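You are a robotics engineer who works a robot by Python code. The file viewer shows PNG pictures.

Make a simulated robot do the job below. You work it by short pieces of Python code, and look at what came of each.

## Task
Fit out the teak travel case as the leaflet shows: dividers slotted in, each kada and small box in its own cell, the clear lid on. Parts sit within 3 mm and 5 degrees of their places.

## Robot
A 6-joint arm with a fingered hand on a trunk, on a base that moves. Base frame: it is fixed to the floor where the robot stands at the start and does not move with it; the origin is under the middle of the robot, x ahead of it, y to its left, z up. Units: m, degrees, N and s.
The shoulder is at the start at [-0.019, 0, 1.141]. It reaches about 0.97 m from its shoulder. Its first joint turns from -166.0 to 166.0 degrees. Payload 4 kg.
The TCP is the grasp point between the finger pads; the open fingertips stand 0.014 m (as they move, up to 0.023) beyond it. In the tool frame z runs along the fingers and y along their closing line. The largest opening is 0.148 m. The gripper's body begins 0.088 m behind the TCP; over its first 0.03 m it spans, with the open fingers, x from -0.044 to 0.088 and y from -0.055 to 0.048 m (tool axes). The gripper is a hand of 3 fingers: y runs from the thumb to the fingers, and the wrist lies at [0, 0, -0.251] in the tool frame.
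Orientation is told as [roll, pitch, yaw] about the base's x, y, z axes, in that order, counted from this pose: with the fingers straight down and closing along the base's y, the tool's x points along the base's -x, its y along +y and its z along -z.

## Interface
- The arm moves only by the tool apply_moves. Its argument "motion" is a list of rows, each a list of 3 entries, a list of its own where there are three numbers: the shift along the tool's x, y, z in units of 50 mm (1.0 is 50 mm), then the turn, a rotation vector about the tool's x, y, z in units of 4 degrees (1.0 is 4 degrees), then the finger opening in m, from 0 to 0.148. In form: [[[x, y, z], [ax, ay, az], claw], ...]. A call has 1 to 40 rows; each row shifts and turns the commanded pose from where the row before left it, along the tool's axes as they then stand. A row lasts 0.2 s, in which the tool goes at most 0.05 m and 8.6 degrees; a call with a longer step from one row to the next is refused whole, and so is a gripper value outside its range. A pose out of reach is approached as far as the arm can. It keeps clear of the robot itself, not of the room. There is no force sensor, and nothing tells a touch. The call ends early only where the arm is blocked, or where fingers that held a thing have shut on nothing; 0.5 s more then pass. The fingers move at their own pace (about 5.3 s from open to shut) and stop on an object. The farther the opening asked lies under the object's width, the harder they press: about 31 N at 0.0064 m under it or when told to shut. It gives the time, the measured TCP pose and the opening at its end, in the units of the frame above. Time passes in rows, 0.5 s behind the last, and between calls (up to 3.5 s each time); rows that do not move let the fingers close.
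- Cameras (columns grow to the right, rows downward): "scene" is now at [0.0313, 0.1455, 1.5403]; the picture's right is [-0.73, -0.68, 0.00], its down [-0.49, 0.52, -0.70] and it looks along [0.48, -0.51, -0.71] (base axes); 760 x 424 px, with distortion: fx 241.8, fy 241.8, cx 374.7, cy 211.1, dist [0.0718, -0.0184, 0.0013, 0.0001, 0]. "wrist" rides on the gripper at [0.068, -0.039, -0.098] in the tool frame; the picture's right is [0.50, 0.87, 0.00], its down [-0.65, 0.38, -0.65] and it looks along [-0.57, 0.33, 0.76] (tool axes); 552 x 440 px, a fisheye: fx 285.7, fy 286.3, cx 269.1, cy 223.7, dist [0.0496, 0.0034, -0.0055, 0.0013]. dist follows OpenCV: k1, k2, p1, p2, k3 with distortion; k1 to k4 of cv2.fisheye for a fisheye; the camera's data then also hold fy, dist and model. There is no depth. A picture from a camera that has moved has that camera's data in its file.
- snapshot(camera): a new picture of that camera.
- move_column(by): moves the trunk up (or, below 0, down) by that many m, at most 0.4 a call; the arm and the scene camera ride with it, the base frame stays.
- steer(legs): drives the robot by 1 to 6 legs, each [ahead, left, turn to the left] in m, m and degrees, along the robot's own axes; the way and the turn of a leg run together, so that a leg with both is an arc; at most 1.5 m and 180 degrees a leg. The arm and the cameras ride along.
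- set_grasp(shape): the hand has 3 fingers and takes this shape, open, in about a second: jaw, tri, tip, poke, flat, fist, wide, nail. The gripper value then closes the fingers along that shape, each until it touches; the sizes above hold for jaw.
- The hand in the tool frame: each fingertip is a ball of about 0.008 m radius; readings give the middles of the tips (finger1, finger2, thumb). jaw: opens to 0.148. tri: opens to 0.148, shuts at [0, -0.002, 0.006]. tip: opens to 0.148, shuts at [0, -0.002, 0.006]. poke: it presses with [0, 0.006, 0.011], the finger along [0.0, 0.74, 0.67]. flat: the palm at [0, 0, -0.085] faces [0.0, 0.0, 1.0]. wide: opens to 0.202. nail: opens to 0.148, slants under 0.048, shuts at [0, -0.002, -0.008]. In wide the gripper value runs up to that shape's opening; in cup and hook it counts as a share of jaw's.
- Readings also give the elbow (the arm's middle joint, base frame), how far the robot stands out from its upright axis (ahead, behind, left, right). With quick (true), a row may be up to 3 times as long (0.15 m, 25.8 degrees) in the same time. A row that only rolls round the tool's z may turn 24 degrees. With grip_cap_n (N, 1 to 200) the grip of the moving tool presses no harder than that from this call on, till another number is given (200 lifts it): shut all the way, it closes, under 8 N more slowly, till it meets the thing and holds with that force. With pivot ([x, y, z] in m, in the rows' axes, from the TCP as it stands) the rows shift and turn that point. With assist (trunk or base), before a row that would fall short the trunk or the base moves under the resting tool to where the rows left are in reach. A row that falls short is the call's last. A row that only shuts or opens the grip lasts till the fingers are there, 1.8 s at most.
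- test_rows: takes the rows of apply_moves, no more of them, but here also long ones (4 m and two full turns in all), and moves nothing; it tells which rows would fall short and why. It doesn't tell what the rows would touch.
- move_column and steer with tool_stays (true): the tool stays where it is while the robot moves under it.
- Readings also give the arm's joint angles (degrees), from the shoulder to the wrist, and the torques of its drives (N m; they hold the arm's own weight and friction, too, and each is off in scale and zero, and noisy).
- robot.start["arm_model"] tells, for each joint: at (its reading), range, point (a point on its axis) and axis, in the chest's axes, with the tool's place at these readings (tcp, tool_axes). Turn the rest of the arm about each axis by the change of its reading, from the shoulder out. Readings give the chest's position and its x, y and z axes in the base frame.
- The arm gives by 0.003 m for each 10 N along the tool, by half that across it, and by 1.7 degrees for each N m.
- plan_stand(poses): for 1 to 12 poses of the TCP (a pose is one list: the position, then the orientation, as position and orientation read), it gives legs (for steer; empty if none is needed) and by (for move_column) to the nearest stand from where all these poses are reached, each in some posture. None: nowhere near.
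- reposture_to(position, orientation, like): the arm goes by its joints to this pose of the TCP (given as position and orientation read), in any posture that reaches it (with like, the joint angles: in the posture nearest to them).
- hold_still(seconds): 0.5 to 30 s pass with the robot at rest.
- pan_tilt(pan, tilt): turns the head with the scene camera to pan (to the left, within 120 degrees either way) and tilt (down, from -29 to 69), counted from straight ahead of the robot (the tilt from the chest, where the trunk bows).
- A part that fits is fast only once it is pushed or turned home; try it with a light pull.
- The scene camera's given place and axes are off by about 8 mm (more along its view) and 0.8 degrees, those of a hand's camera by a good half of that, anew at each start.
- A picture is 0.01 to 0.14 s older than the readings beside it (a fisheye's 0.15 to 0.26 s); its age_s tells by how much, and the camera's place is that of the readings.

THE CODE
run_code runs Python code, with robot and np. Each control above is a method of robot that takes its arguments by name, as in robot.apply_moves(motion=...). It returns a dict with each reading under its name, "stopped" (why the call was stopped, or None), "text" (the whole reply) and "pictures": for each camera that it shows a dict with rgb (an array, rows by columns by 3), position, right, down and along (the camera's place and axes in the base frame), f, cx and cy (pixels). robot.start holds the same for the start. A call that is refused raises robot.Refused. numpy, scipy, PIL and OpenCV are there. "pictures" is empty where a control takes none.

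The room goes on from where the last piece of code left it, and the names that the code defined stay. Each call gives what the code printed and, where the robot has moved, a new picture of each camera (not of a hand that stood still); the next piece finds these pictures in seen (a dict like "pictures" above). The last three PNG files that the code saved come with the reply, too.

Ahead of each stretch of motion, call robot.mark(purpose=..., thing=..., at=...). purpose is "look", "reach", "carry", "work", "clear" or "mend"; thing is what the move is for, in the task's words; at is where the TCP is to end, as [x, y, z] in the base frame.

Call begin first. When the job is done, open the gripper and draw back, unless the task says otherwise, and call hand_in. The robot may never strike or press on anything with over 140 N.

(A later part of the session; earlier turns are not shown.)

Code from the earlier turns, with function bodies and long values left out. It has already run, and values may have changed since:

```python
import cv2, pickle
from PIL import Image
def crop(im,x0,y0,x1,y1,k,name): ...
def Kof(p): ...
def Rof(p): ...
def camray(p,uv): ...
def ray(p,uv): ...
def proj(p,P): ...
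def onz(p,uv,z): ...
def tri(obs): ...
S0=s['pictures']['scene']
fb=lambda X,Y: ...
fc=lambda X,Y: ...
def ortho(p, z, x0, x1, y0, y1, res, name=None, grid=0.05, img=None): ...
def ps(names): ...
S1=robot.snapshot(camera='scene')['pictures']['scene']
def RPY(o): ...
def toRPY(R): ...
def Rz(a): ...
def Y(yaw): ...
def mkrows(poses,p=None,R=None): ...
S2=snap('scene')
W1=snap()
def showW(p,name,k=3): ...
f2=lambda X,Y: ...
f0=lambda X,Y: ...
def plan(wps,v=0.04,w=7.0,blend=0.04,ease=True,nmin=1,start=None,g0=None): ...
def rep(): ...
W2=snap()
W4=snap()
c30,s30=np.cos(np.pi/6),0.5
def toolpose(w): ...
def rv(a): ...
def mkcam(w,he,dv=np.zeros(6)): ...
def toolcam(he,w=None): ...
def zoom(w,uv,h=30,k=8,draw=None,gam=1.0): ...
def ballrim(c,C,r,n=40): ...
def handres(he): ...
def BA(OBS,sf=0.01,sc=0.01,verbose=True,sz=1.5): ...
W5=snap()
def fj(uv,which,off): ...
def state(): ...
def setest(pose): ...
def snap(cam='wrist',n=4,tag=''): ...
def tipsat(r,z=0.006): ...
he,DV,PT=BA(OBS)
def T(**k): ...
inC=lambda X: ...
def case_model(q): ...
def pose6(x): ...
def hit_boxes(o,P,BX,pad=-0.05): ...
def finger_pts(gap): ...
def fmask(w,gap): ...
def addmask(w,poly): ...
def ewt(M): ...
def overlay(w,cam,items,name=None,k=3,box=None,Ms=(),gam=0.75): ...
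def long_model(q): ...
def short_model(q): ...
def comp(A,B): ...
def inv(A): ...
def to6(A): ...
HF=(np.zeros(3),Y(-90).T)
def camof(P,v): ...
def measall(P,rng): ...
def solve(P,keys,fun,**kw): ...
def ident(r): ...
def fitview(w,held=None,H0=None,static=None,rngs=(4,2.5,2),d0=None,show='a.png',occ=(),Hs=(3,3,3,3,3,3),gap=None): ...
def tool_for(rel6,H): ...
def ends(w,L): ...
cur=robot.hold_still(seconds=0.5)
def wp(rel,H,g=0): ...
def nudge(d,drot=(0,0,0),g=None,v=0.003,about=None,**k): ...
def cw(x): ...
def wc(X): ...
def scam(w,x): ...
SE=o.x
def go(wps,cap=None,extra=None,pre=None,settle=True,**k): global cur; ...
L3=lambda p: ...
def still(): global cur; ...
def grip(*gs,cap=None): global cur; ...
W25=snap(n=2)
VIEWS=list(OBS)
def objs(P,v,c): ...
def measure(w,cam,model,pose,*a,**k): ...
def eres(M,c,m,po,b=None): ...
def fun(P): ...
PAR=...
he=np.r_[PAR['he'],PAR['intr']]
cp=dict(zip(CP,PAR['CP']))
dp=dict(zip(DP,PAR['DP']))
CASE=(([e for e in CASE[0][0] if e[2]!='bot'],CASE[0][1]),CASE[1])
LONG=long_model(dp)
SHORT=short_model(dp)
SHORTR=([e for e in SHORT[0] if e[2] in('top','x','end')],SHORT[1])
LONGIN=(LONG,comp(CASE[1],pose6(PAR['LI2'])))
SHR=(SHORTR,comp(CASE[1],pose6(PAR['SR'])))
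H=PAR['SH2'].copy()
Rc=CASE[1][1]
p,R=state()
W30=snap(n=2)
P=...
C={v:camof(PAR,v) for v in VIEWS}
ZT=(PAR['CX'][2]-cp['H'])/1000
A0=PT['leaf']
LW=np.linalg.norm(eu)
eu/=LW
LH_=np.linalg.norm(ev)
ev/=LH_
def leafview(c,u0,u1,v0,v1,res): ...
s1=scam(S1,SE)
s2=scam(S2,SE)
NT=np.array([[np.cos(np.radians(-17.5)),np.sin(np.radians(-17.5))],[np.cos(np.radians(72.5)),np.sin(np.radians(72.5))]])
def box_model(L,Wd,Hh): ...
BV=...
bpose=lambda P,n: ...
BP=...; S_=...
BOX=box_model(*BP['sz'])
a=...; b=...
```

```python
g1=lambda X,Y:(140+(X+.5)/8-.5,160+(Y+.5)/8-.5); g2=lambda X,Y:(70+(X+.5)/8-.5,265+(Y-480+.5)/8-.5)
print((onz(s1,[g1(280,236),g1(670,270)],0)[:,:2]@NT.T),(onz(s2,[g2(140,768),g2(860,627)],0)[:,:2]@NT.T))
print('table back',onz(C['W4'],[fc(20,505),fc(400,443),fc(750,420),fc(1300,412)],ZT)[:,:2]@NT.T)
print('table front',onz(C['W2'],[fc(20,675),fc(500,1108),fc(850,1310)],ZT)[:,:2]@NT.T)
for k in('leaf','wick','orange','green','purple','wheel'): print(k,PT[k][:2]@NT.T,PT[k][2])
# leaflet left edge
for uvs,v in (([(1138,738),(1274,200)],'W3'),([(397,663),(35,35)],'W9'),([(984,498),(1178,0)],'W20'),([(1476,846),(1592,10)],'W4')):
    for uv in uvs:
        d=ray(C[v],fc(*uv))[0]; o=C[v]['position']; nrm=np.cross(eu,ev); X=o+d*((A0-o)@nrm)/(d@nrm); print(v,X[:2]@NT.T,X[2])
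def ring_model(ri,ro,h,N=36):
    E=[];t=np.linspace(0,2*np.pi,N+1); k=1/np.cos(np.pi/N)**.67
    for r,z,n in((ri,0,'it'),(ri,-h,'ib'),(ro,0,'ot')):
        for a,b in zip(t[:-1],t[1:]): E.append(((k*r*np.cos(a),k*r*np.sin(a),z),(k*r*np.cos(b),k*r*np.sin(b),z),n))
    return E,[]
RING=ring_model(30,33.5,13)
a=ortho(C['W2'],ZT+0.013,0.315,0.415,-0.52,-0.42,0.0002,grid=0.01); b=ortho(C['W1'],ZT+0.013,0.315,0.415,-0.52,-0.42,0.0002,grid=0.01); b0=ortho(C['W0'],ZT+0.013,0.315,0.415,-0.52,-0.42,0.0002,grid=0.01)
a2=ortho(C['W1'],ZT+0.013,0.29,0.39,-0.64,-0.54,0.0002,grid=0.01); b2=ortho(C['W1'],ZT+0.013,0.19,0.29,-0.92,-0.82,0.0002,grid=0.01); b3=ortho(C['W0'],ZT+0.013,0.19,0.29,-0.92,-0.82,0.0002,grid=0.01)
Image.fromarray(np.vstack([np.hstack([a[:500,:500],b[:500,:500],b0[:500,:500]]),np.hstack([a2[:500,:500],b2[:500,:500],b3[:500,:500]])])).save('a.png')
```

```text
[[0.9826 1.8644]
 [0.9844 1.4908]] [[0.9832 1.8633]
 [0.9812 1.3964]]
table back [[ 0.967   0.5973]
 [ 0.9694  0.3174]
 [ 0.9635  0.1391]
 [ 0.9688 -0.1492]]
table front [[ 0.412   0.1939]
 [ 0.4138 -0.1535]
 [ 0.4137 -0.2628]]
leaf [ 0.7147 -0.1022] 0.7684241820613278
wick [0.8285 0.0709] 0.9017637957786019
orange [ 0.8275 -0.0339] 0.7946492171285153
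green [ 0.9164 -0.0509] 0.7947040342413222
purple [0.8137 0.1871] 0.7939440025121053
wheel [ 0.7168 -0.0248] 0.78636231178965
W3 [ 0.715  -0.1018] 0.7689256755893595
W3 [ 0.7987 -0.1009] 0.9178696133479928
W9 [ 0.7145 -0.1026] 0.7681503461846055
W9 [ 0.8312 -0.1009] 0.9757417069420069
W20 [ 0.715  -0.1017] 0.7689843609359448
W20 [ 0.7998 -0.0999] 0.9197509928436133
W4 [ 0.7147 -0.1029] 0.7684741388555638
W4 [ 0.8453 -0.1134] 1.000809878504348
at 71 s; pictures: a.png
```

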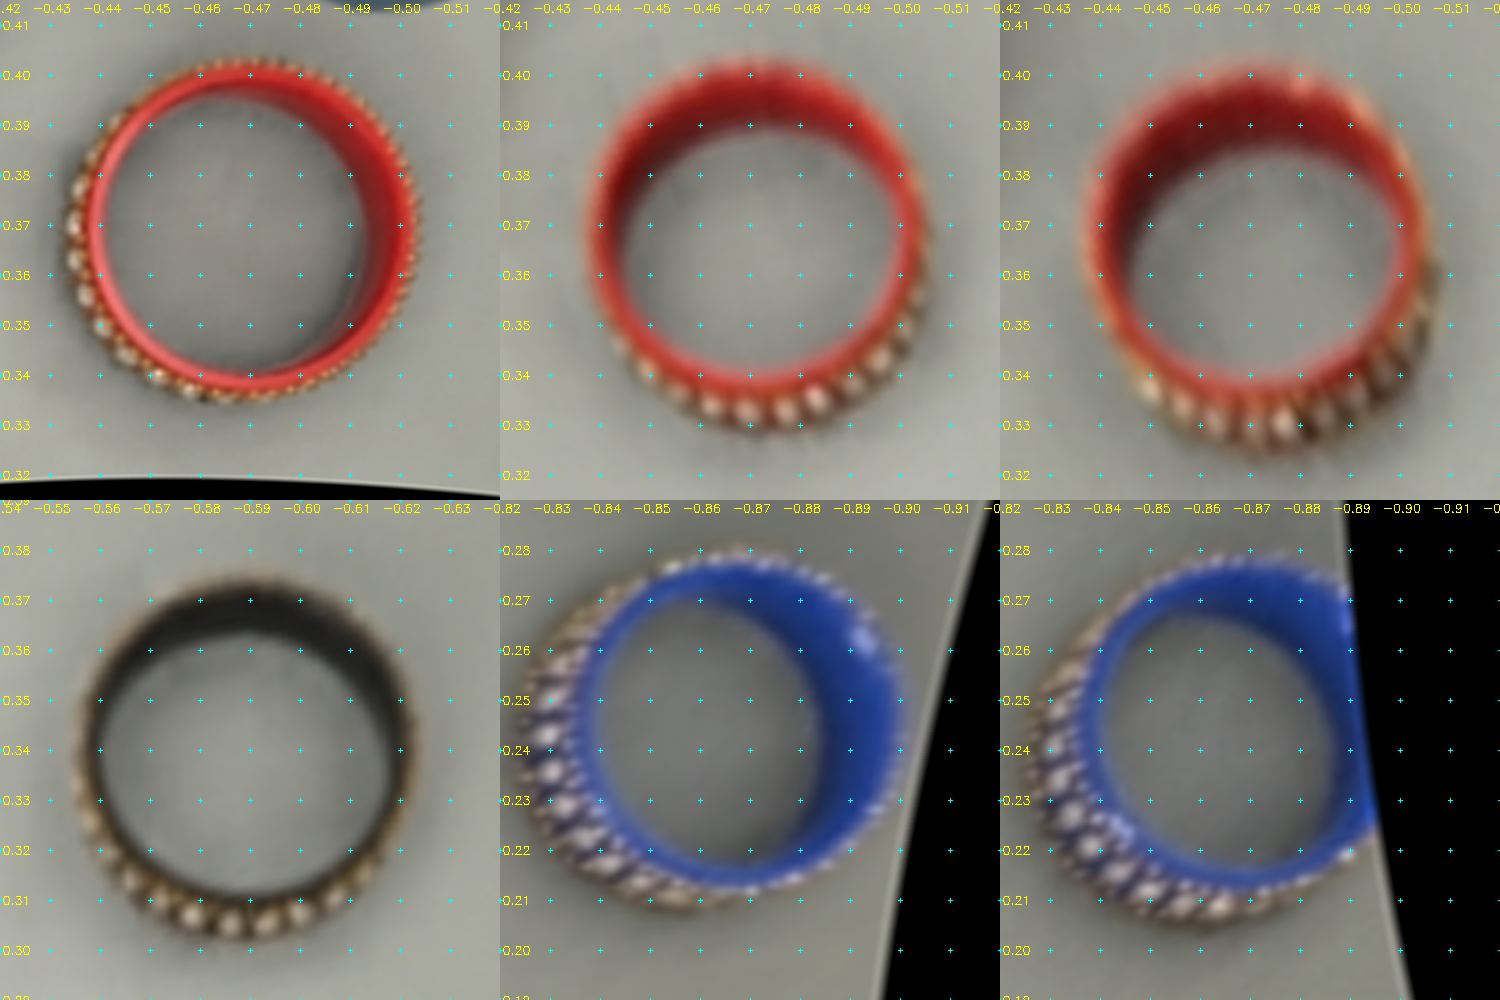

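```python
def hez(z): h=he.copy(); h[2]=z; return h
rowsI=[]
for w in (W2,W4,W5,W25):
    r_=np.mean([np.hypot(t[0],t[1]) for t in w['tips']])
    rowsI.append(np.hstack([zoom(w,proj(toolcam(hez(2)),t)[0],30,6,[(ballrim(toolcam(hez(z)),np.array(t),.008,60),col) for z,col in((0,(255,0,0)),(5,(0,255,0)))],gam=.7) for t in tipsat(r_)]))
Image.fromarray(np.vstack(rowsI)).save('a.png')
```

```text
at 71 s; pictures: a.png
```

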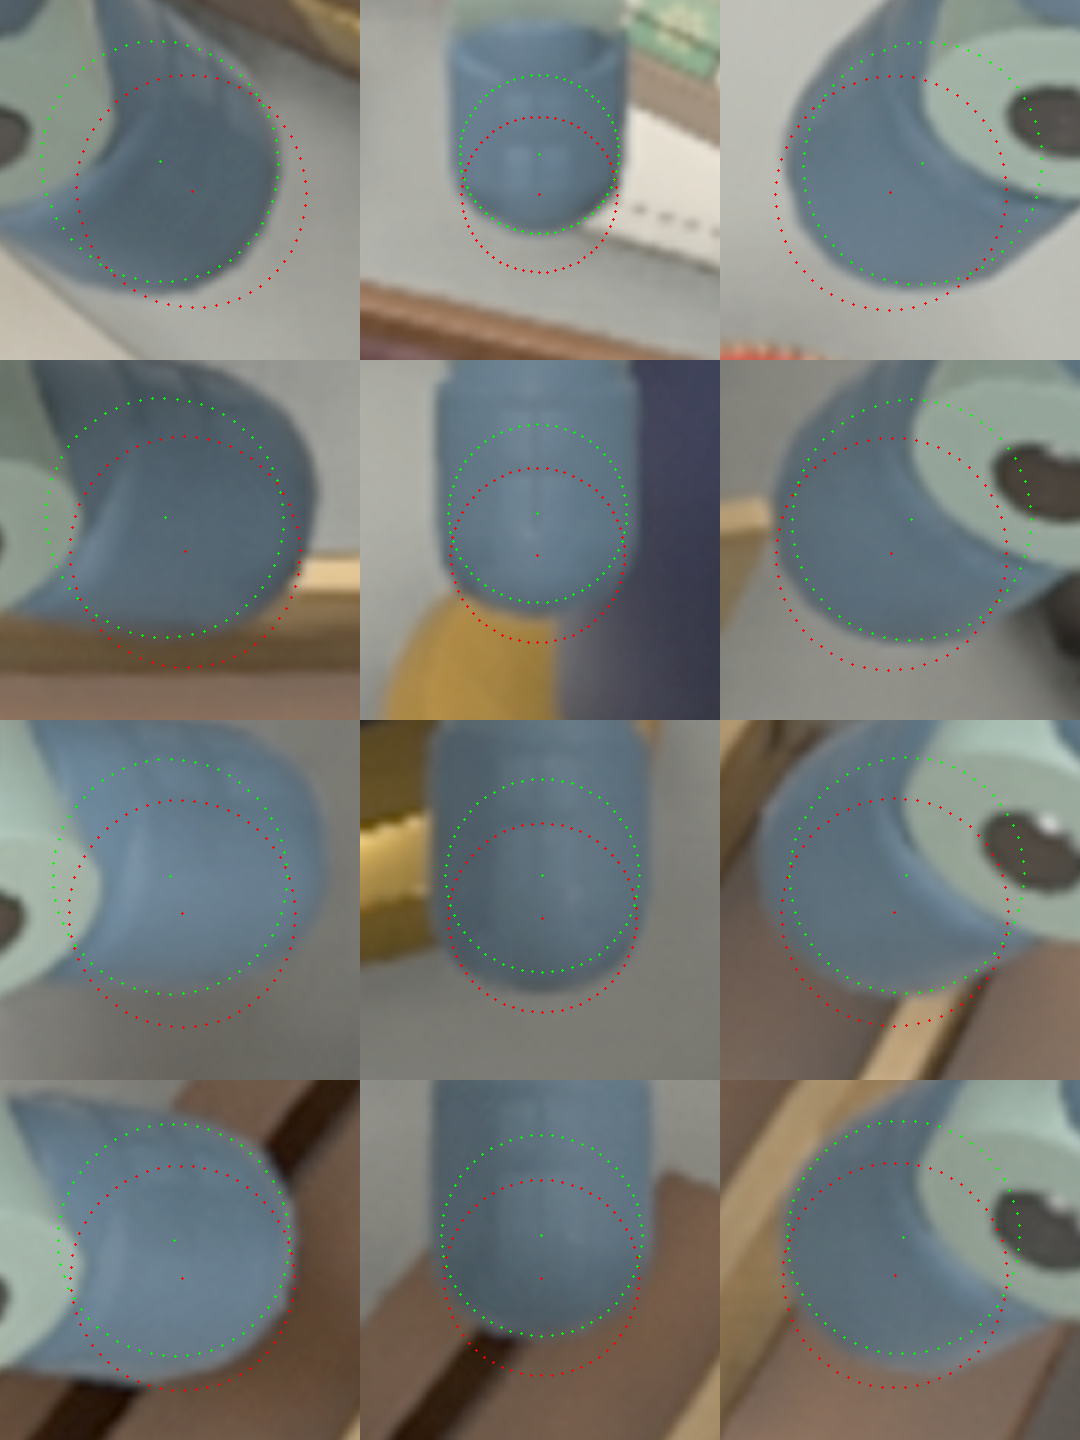

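```python
DZ=4.75; he[2]+=DZ; PAR['he'][2]+=DZ
for k in('CX','LX','MX','FX'): PAR[k][2]-=DZ
PT={k:x-[0,0,DZ/1000] for k,x in PT.items()}; BP['z']=BP['z']-DZ; ZT-=DZ/1000; A0=A0-[0,0,DZ/1000]
CASE=(CASE[0],pose6(PAR['CX'])); LONGIN=(LONG,comp(CASE[1],pose6(PAR['LI2']))); SHR=(SHORTR,comp(CASE[1],pose6(PAR['SR']))); SHL=(SHORTR,comp(CASE[1],pose6([-0.4,40.1,dp['hd']-cp['df'],0,0,-90])))
C={v:camof(PAR,v) for v in VIEWS}
def finger_pts(gap):
    g=gap*1000; G=[0,24,39,74,101,148]; I=lambda a:np.interp(g,G,a)
    Jf=[(39,-91),(I([40,48.4,53,61.5,65.6,65]),I([-42,-42.6,-43.7,-47.4,-50.3,-50])),(I([25,36,42,56,66,76]),I([-12,-12,-12.7,-14.7,-17,-18.6])),(g/2+8.3,6)]
    Jt=[(39,-91),(I([42,50,54.5,63,66.5,64]),I([-42,-43,-44.2,-48.5,-51.3,-49.6])),(I([20,31,37,50,60,76.5]),I([-16,-16,-16.8,-18.3,-18.7,-18.4])),(g/2+8.3,6)]
    return [np.array([[r*e[0],r*e[1],z] for r,z in J])/1000 for e,J in (((c30,.5),Jf),((-c30,.5),Jf),((0,-1),Jt))]
def hand_spheres(gap):
    S=[]
    for F,nm in zip(finger_pts(gap),('f1','f2','th')):
        for i,(r0,r1) in enumerate(((.012,.011),(.011,.0098),(.0098,.009))):
            for t in np.linspace(0,1,5): S.append((F[i]*(1-t)+F[i+1]*t,r0*(1-t)+r1*t,nm))
        S.append((F[0]+[0,0,-.015],.014,'cuff'))
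    for z in np.arange(-.1,-.3,-.015):
        for a in np.arange(0,360,20): S.append((np.array([.034*np.cos(np.radians(a)),.034*np.sin(np.radians(a)),z]),.012,'body'))
    for t in np.linspace(0,1,5): S.append((np.array([.071,-.041,-.104])*(1-t)+np.array([.03,-.017,-.15])*t,.02-.006*t,'cam'))
    return np.array([a[0] for a in S]),np.array([a[1] for a in S]),[a[2] for a in S]
def dcyl(X,c,r,z1):
    a=np.linalg.norm(X[:,:2]-c,axis=1)-r; b=X[:,2]-z1
    return np.where((a>0)&(b>0),np.hypot(a,b),np.maximum(a,b))
def dbox(X,pose,lo,hi):
    q=(X-pose[0])@pose[1]; d=np.maximum(np.array(lo)-q,q-np.array(hi)); return np.linalg.norm(np.maximum(d,0),axis=1)+np.minimum(d.max(1),0)
OBST=dict(candle=lambda X:np.minimum(dcyl(X,PT['wick'][:2],.025,.886),dcyl(X,PT['wick'][:2],.004,.899)),cbase=lambda X:dcyl(X,PT['wick'][:2],.058,.775),
 leaf=lambda X:dbox(X,(A0,np.c_[eu,ev,np.cross(eu,ev)]),[-.001,0,-.003],[LW,LH_+.005,.001]),wall=lambda X:0.99-X[:,:2]@NT[0],
 stand=lambda X:np.minimum(dcyl(X,[.551,-.026],.039,.915),dcyl(X,[.551,-.026],.06,.775)),sign=lambda X:dbox(X,(np.array([.551,-.0265,.93]),Rz(12.6)),[-.053,-.003,-.02],[.053,.003,.028]),
 rack=lambda X:dbox(X,pose6(PAR['MX']),[-.045,-.052,-.05],[.045,.052,-.021]),wheel=lambda X:dcyl(X,PT['wheel'][:2],.03,.783),
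 key=lambda X:dbox(X,(np.array([.495,-.6,.8]),Rz(-17.5)),[-.05,-.015,-.05],[.05,.015,.075]))
def clear(poses,extra={}):
    out={}
    for i,(p,R,g) in enumerate(poses):
        S,r,nm=hand_spheres(g); X=S@R.T+p
        for k,f in {**OBST,**extra}.items():
            d=f(X)-r; j=d.argmin()
            if k not in out or d[j]<out[k][0]: out[k]=(round(float(d[j]),4),nm[j],i)
    return {k:v for k,v in out.items() if v[0]<0.04}
def az(a): return np.array([np.cos(np.radians(a)),np.sin(np.radians(a)),0])
FREE={'f2':30,'th':-90,'f1':150}
def pinch_pose(cen,ztop,phi,free,tilt=0,depth=0.004,off=0.0197,lean=0):
    R=rv(lean*az(phi))@rv(-tilt*az(phi+90))@Y(phi-FREE[free])   # tilt>0: the wrist leans away from the free finger
    e={'f2':np.array([-c30,.5,0]),'f1':np.array([c30,.5,0]),'th':np.array([0,-1.,0])}[free]
    return np.array([cen[0],cen[1],ztop-depth])-R@(-e*off+[0,0,0.006]),R
zb=BP['z'][0]/1000+0.0003
for n,phi,free,tilt in [('purple',166,'f2',0),('purple',-14,'f2',0),('orange',-109,'th',14),('orange',-109,'th',20),('orange',-109,'f1',14),('orange',-109,'f1',20),('green',79.5,'f1',0),('green',79.5,'f2',0)]:
    p,R=pinch_pose(BP[n][:2]/1000,zb,phi,free,tilt); print(n,phi,free,tilt,p,toRPY(R).round(1),clear([(p,R,.074)]),'wrist dist',np.linalg.norm(p+R@[0,0,-.251]-[.247,.0275,1.141]).round(3))
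```

```text
purple 166 f2 0 [ 0.8129 -0.0611  0.791 ] [  0.   0. 136.] {'candle': (0.028, 'f1', 0), 'cbase': (0.0134, 'f1', 0), 'rack': (0.0081, 'f2', 0)} wrist dist 0.581
purple -14 f2 0 [ 0.8511 -0.0706  0.791 ] [  0.   0. -44.] {'candle': (0.0297, 'th', 0), 'cbase': (0.014, 'th', 0)} wrist dist 0.62
orange -109 th 14 [ 0.7737 -0.2977  0.7955] [-14.   0. -19.] {'candle': (0.0272, 'body', 0), 'leaf': (0.0292, 'cam', 0), 'wheel': (0.0288, 'f1', 0)} wrist dist 0.617
orange -109 th 20 [ 0.7741 -0.2965  0.7973] [-20.   0. -19.] {'candle': (0.0145, 'body', 0), 'leaf': (0.0334, 'th', 0), 'wheel': (0.0284, 'f1', 0)} wrist dist 0.615
orange -109 f1 14 [ 0.7737 -0.2977  0.7955] [  7.1  12.1 101.8] {'candle': (0.0272, 'body', 0), 'leaf': (0.0303, 'cuff', 0), 'wheel': (0.0288, 'f2', 0)} wrist dist 0.617
orange -109 f1 20 [ 0.7741 -0.2965  0.7973] [ 10.3  17.2 102.6] {'candle': (0.0145, 'body', 0), 'leaf': (0.0343, 'f1', 0), 'wheel': (0.0284, 'f2', 0)} wrist dist 0.615
green 79.5 f1 0 [ 0.8625 -0.3046  0.791 ] [  0.    0.  -70.5] {'candle': (0.0267, 'cam', 0), 'cbase': (0.0323, 'f1', 0), 'leaf': (0.0379, 'body', 0), 'wall': (0.0082, 'f2', 0)} wrist dist 0.706
green 79.5 f2 0 [ 0.8625 -0.3046  0.791 ] [ 0.   0.  49.5] {'cbase': (0.0323, 'f2', 0), 'leaf': (0.0379, 'body', 0), 'wall': (0.0068, 'th', 0)} wrist dist 0.706
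at 71 s; pictures: none, as the robot has not moved
```

```python
p,R=state()
pg,Rg=pinch_pose(BP['purple'][:2]/1000,zb,166,'f2')
wps=[(p+[0,0,0.045],R,0.015),([0.65,-0.19,0.858],Y(-205),0.05),([0.735,-0.07,0.85],Y(-220),0.074),(pg+[-0.005,0.002,0.05],Rg,0.074),(pg+[0,0,0.026],Rg,0.074)]
kw=dict(v=[0.02,0.035,0.035,0.03,0.015],blend=[0.022,0.05,0.05,0.03])
print(clear(plan(wps,**kw)))
robot.mark(purpose='clear',thing='second short divider',at=L3(p+[0,0,0.045]))
grip(0.015)
robot.mark(purpose='reach',thing='purple box',at=L3(pg))
go(wps,settle=False,**kw); still()
W32=snap(n=2); c,P=fitview(W32,static=[(BOX,bpose(BP,'purple'))],rngs=(5,3,2))
```

```text
{'candle': (0.0258, 'f1', 13), 'cbase': (0.0322, 'f1', 16), 'rack': (0.0268, 'f2', 16)}
stopped: None | t 71.9 pos [0.5151, -0.2442, 0.8002] ori [-2.3, 1.1, 169.9] gap 0.013 
 tips [[0.0127, 0.0069, 0.0061], [-0.0108, 0.0067, 0.0043], [-0.0006, -0.0152, 0.0059]] 
 j [28.4, 38.0, 0.0, 126.2, 28.6, 12.0, 25.8] tq [1.56, -14.61, -0.92, -2.67, -0.33, 0.09, 0.36] chest [0.2189, 0.0368, 1.1443]
17 rows stopped: None | t 75.8 pos [0.8137, -0.0601, 0.8173] ori [0.0, -0.4, 135.8] gap 0.0729 
 tips [[0.0381, 0.0227, 0.0061], [-0.039, 0.0217, 0.0057], [0.0, -0.0438, 0.0058]] 
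 j [-9.0, 49.8, 0.0, 85.9, -1.4, 38.1, 126.2] tq [0.36, -20.4, -1.04, -6.41, -0.09, -0.07, 0.39] chest [0.2188, 0.0367, 1.1443]
d [0. 0. 0. 0. 0. 0.] +- [0.   0.   0.   0.15 0.15 0.5 ] n [0] mad []
at 76 s; pictures: scene, wrist, a.png
```

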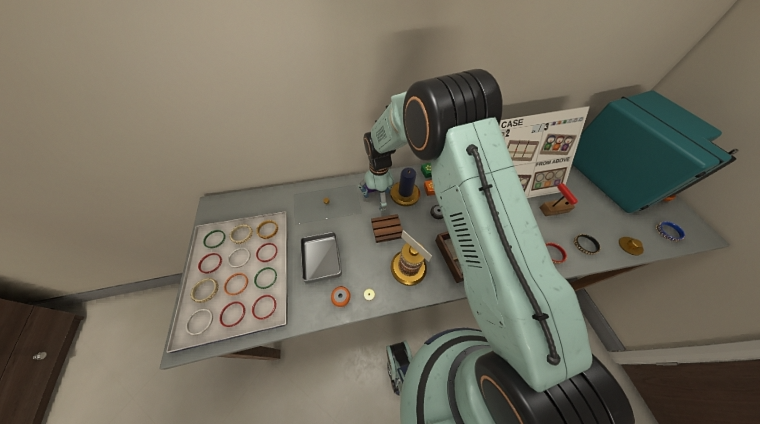

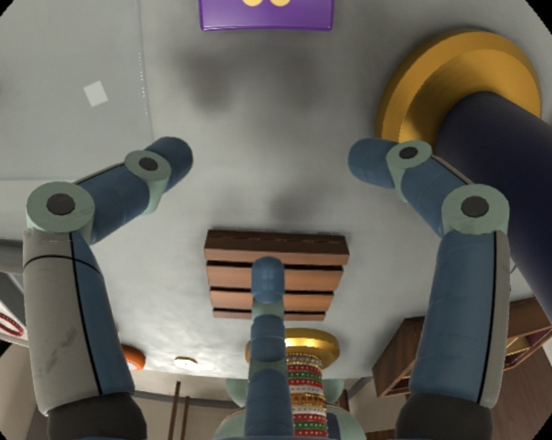

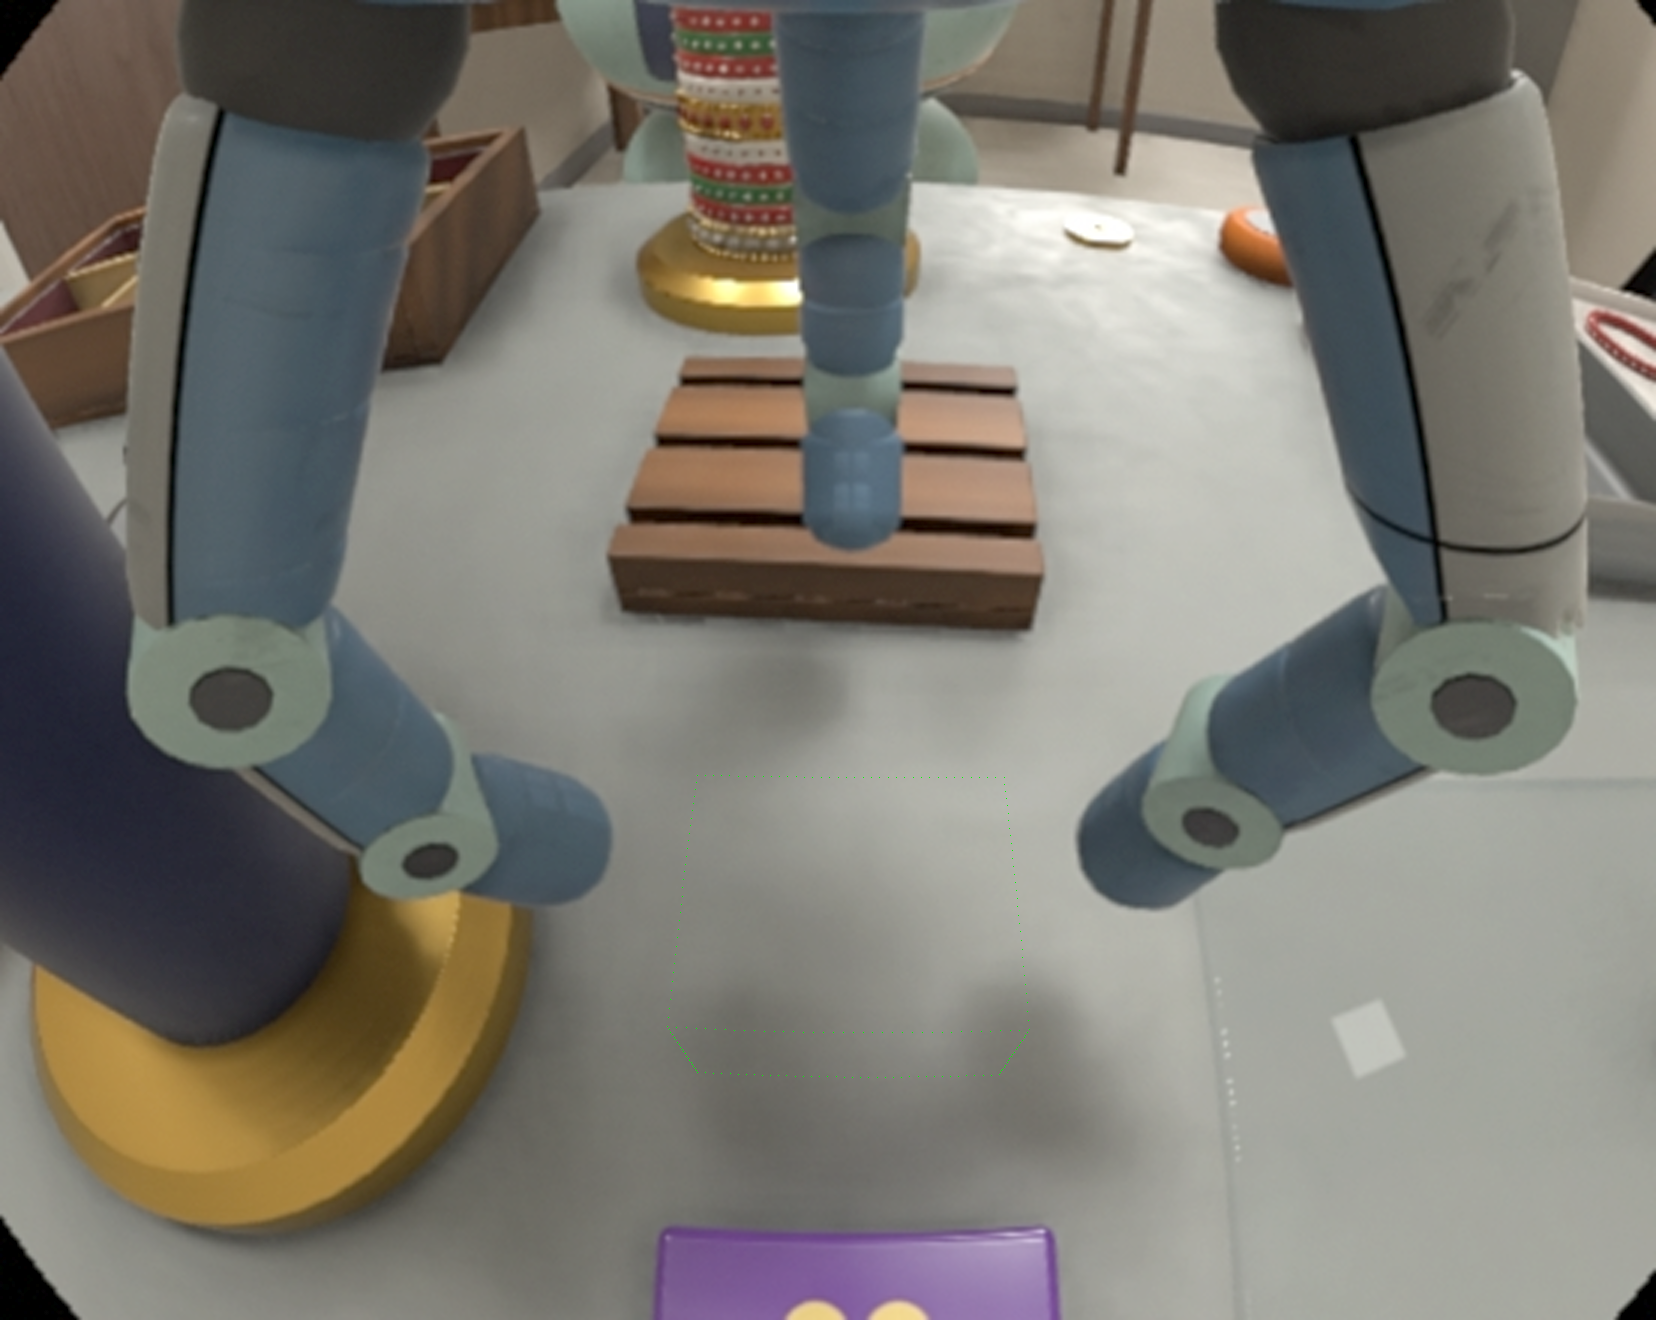

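```python
c=mkcam(W32,he)
X=onz(c,[fc(661,1227),fc(1052,1227),fc(655,1318),fc(1058,1318)],zb); print(X,X[:,:2]@NT.T)
print('candle base',onz(c,[fc(533,960),fc(260,1238),fc(30,1000)],ZT+.003)[:,:2]-PT['wick'][:2],'rack',onz(c,[fc(622,610),fc(1032,628)],ZT)[:,:2]@NT.T,PAR['MX'][:2]@NT.T)
print('lid',onz(c,[fc(1197,900),fc(1243,1318),fc(1640,783)],ZT+.003)[:,:2]@NT.T,PT['lidNR'][:2]@NT.T,PT['lidFR'][:2]@NT.T)
S4=snap('scene')
Image.fromarray(np.vstack([cv2.resize(w['rgb'][155:245,285:455],None,fx=8,fy=8,interpolation=cv2.INTER_CUBIC) for w in (S2,S4)])).save('a.png')
print(cur['text'][-400:])
```

```text
[[ 0.8745 -0.1012  0.789 ]
 [ 0.8865 -0.0519  0.789 ]
 [ 0.8862 -0.104   0.789 ]
 [ 0.8983 -0.0548  0.789 ]] [[0.8644 0.1664]
 [0.8611 0.2171]
 [0.8765 0.1673]
 [0.8732 0.2178]]
candle base [[ 0.0107  0.0589]
 [ 0.0572  0.0033]
 [ 0.008  -0.0645]] rack [[0.7312 0.1262]
 [0.7304 0.2253]] [687.9822 175.2311]
lid [[0.801  0.2529]
 [0.8765 0.2536]
 [0.7741 0.3878]] [0.775  0.2547] [0.9118 0.2549]
38.1, 126.2]
joint torques: [0.41, -19.83, -0.49, -6.34, -0.06, -0.05, 0.25]
elbow: [0.5759, -0.0279, 1.316]
trunk travel left (down, up): [-0.289, 0.028]
robot x, y, heading: [0.2672, 0.0238, -17.8]
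stands out: [0.656, 0.266, 0.345, 0.26]
chest position: [0.2188, 0.0368, 1.1443]
chest axes: [[0.9452, -0.3056, -0.115], [0.3076, 0.9515, 0.0], [0.1094, -0.0354, 0.9934]]
head pan, tilt: [-10.1, 58.0]
at 76 s; pictures: a.png
```

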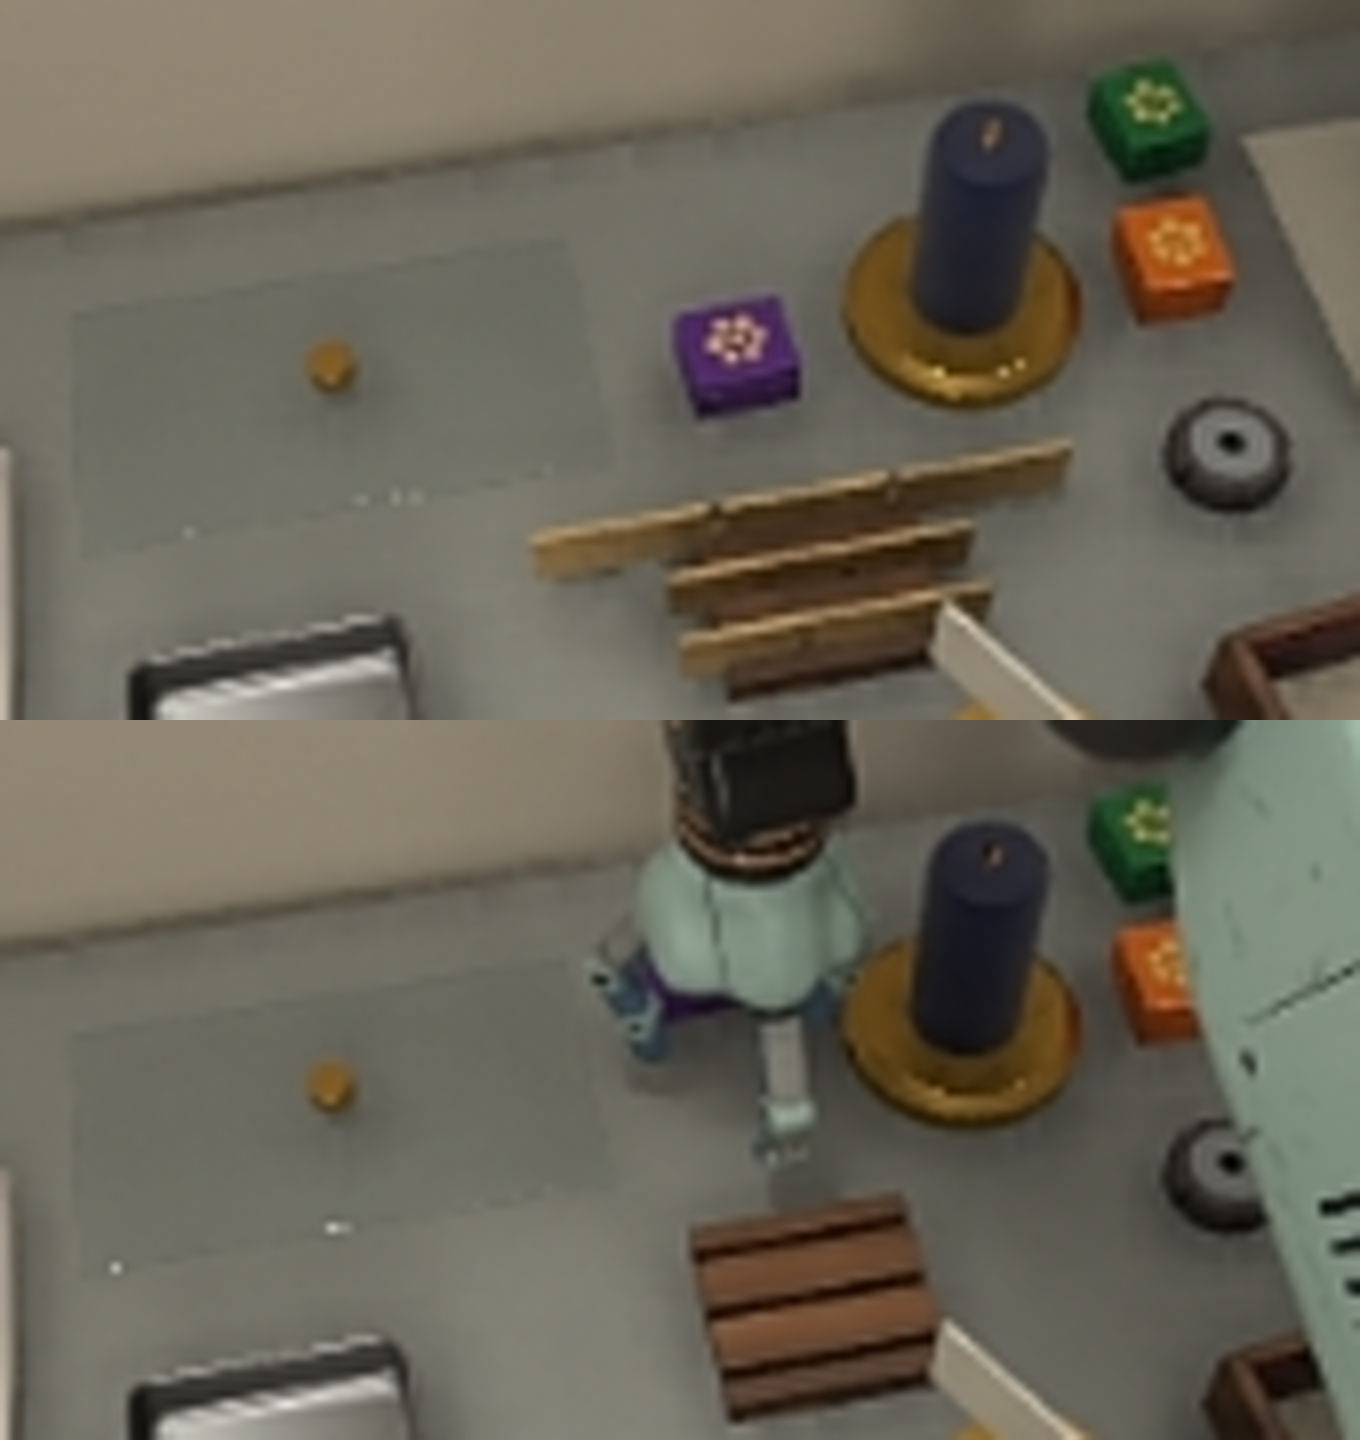

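```python
BP['purple']=np.array([901.4,-81.7,-13.7])
pg,Rg=pinch_pose(BP['purple'][:2]/1000,zb,166.3,'f2')
wps=[(pg+[0,0,0.024],Rg,0.074)]
print(clear(plan(wps)+[(pg,Rg,.074)]))
robot.mark(purpose='reach',thing='purple box',at=L3(pg))
go(wps,v=0.025,settle=False); still()
W33=snap(n=2); c,P=fitview(W33,static=[(BOX,bpose(BP,'purple'))],rngs=(5,3,2))
print('box in hand',to6(comp(inv(comp(c['tool'],HF)),bpose(BP,'purple'))))
```

```text
{'cbase': (0.0353, 'f1', 0), 'wall': (0.0236, 'cam', 1)}
5 rows stopped: None | t 77.8 pos [0.8824, -0.0762, 0.8135] ori [0.0, 0.0, 136.4] gap 0.0729 
 tips [[0.0381, 0.0227, 0.0061], [-0.039, 0.0217, 0.0057], [0.0, -0.0438, 0.0058]] 
 j [-8.5, 59.0, 0.0, 65.2, -1.3, 49.2, 125.0] tq [0.15, -20.73, -1.02, -7.1, -0.1, -0.1, 0.34] chest [0.2187, 0.0367, 1.1443]
d [ 0.41 -1.05  1.46 -0.01  0.39  0.13] +- [0.26 0.12 0.23 0.15 0.35 0.2 ] n [165] mad [0.79]
box in hand [-10.3005  15.9658 -26.6025   0.0648  -0.2772 119.7897]
at 78 s; pictures: scene, wrist, a.png
```

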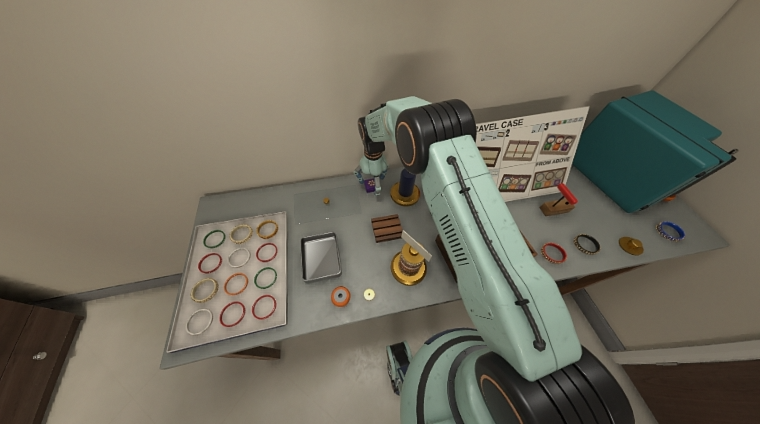

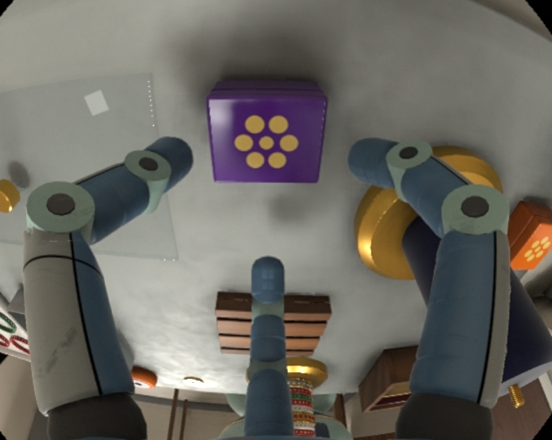

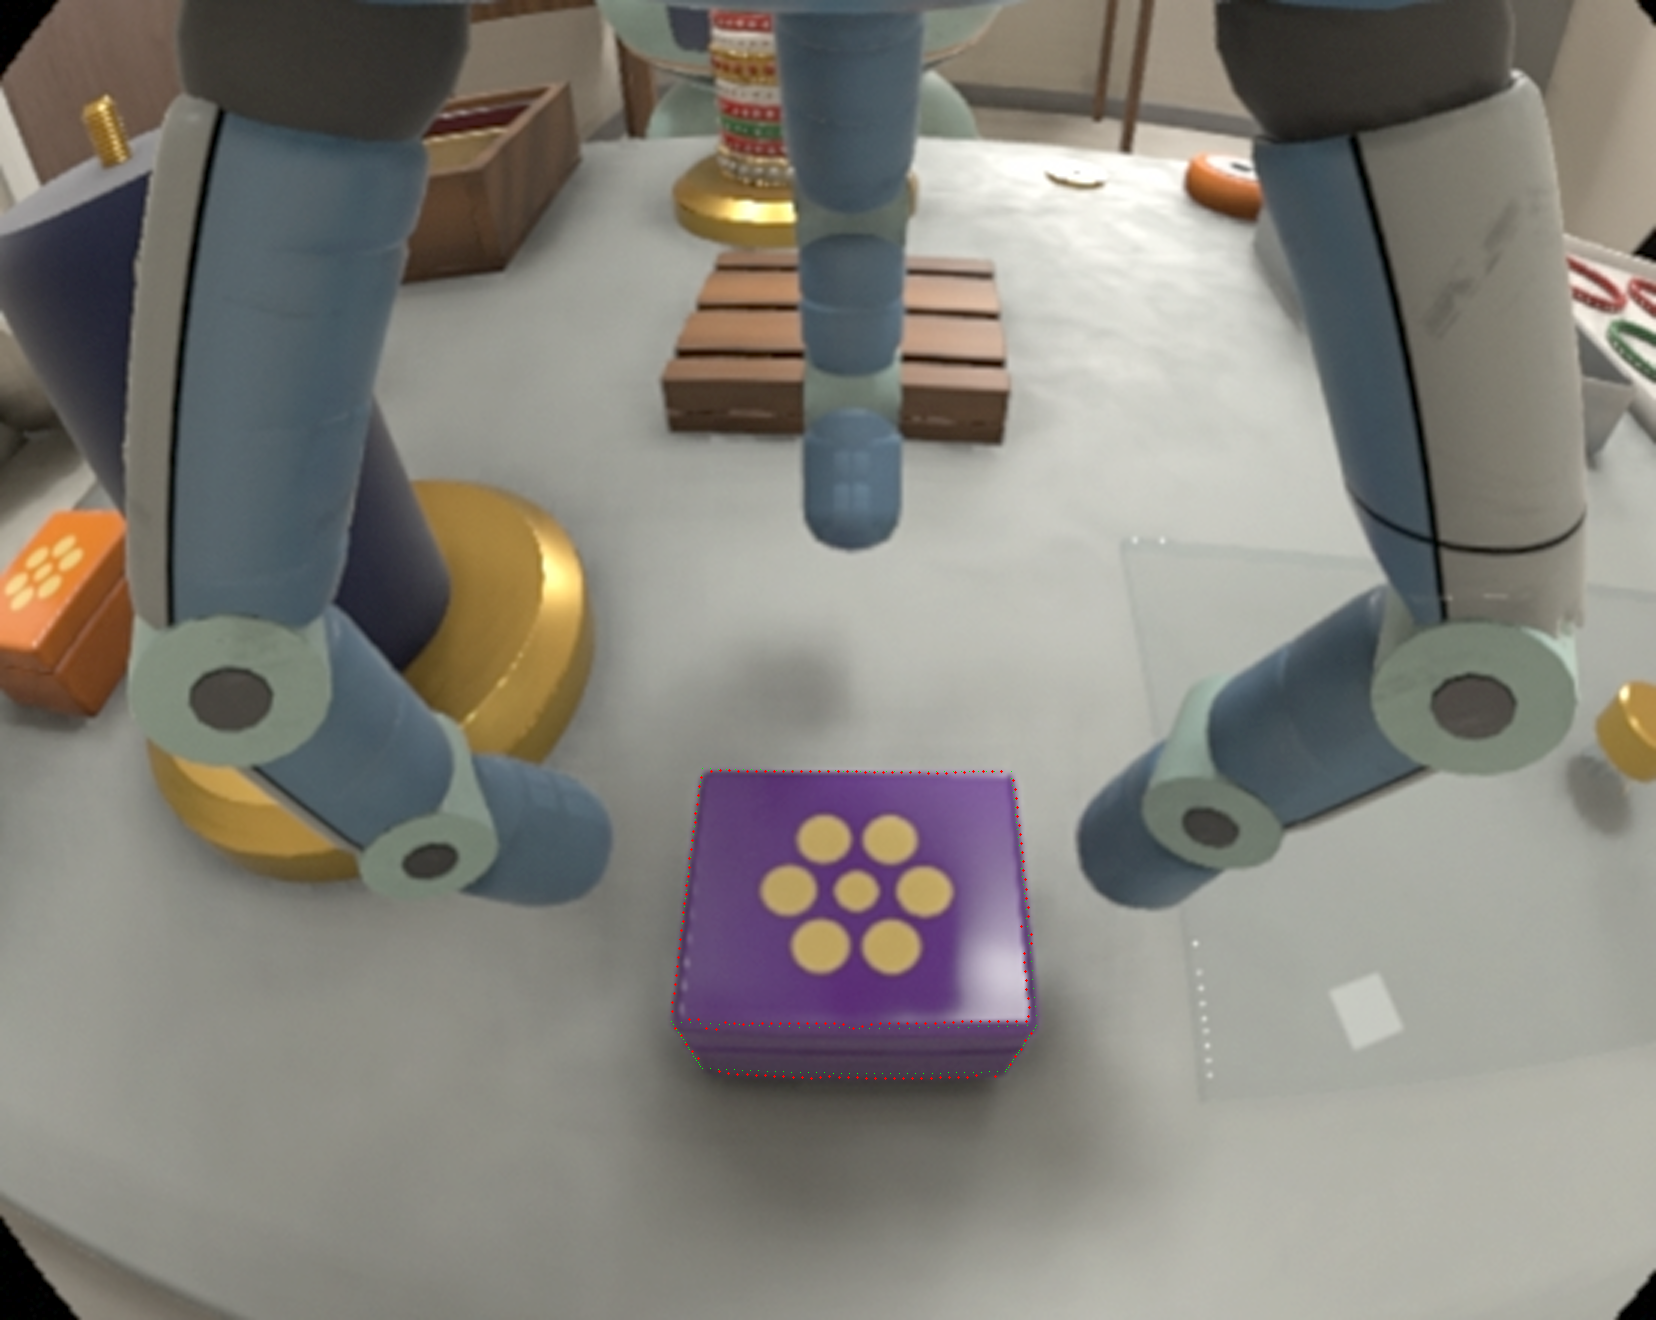

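```python
c=mkcam(W33,he); Xc=onz(c,fc(856,890),zb+0.0005)[0]; print(Xc, onz(c,[fc(789,890),fc(924,891)],zb))
setest(c['tool'])
pg,Rg=pinch_pose(Xc,zb,166.2,'f2',depth=0.0045)
go([(pg,Rg,0.074)],v=0.008,settle=False); grip(0.055,0.055,cap=12)
W34=snap(n=2); showW(W34,'a.png')
```

```text
[ 0.9022 -0.0808  0.7895] [[ 0.8998 -0.0905  0.789 ]
 [ 0.9045 -0.0709  0.789 ]]
5 rows stopped: None | t 79.5 pos [0.8831, -0.0764, 0.7906] ori [-0.1, 0.0, 136.4] gap 0.0729 
 tips [[0.0381, 0.0227, 0.0061], [-0.039, 0.0217, 0.0057], [0.0, -0.0438, 0.0058]] 
 j [-8.5, 61.6, 0.0, 64.0, -1.3, 47.8, 125.0] tq [0.11, -21.93, -0.91, -6.8, -0.08, -0.21, 0.25] chest [0.2188, 0.0368, 1.1442]
stopped: None | t 81.0 pos [0.8832, -0.0765, 0.7907] ori [-0.1, 0.1, 136.4] gap 0.0529 
 tips [[0.0318, 0.0197, 0.0053], [-0.0235, 0.0132, 0.0049], [0.0009, -0.0347, 0.0059]] 
 j [-8.5, 61.6, 0.0, 64.1, -1.3, 47.7, 125.0] tq [0.53, -21.62, -1.03, -6.57, -0.13, -0.02, 0.21] chest [0.2188, 0.0368, 1.1443]
at 81 s; pictures: scene, wrist, a.png
```

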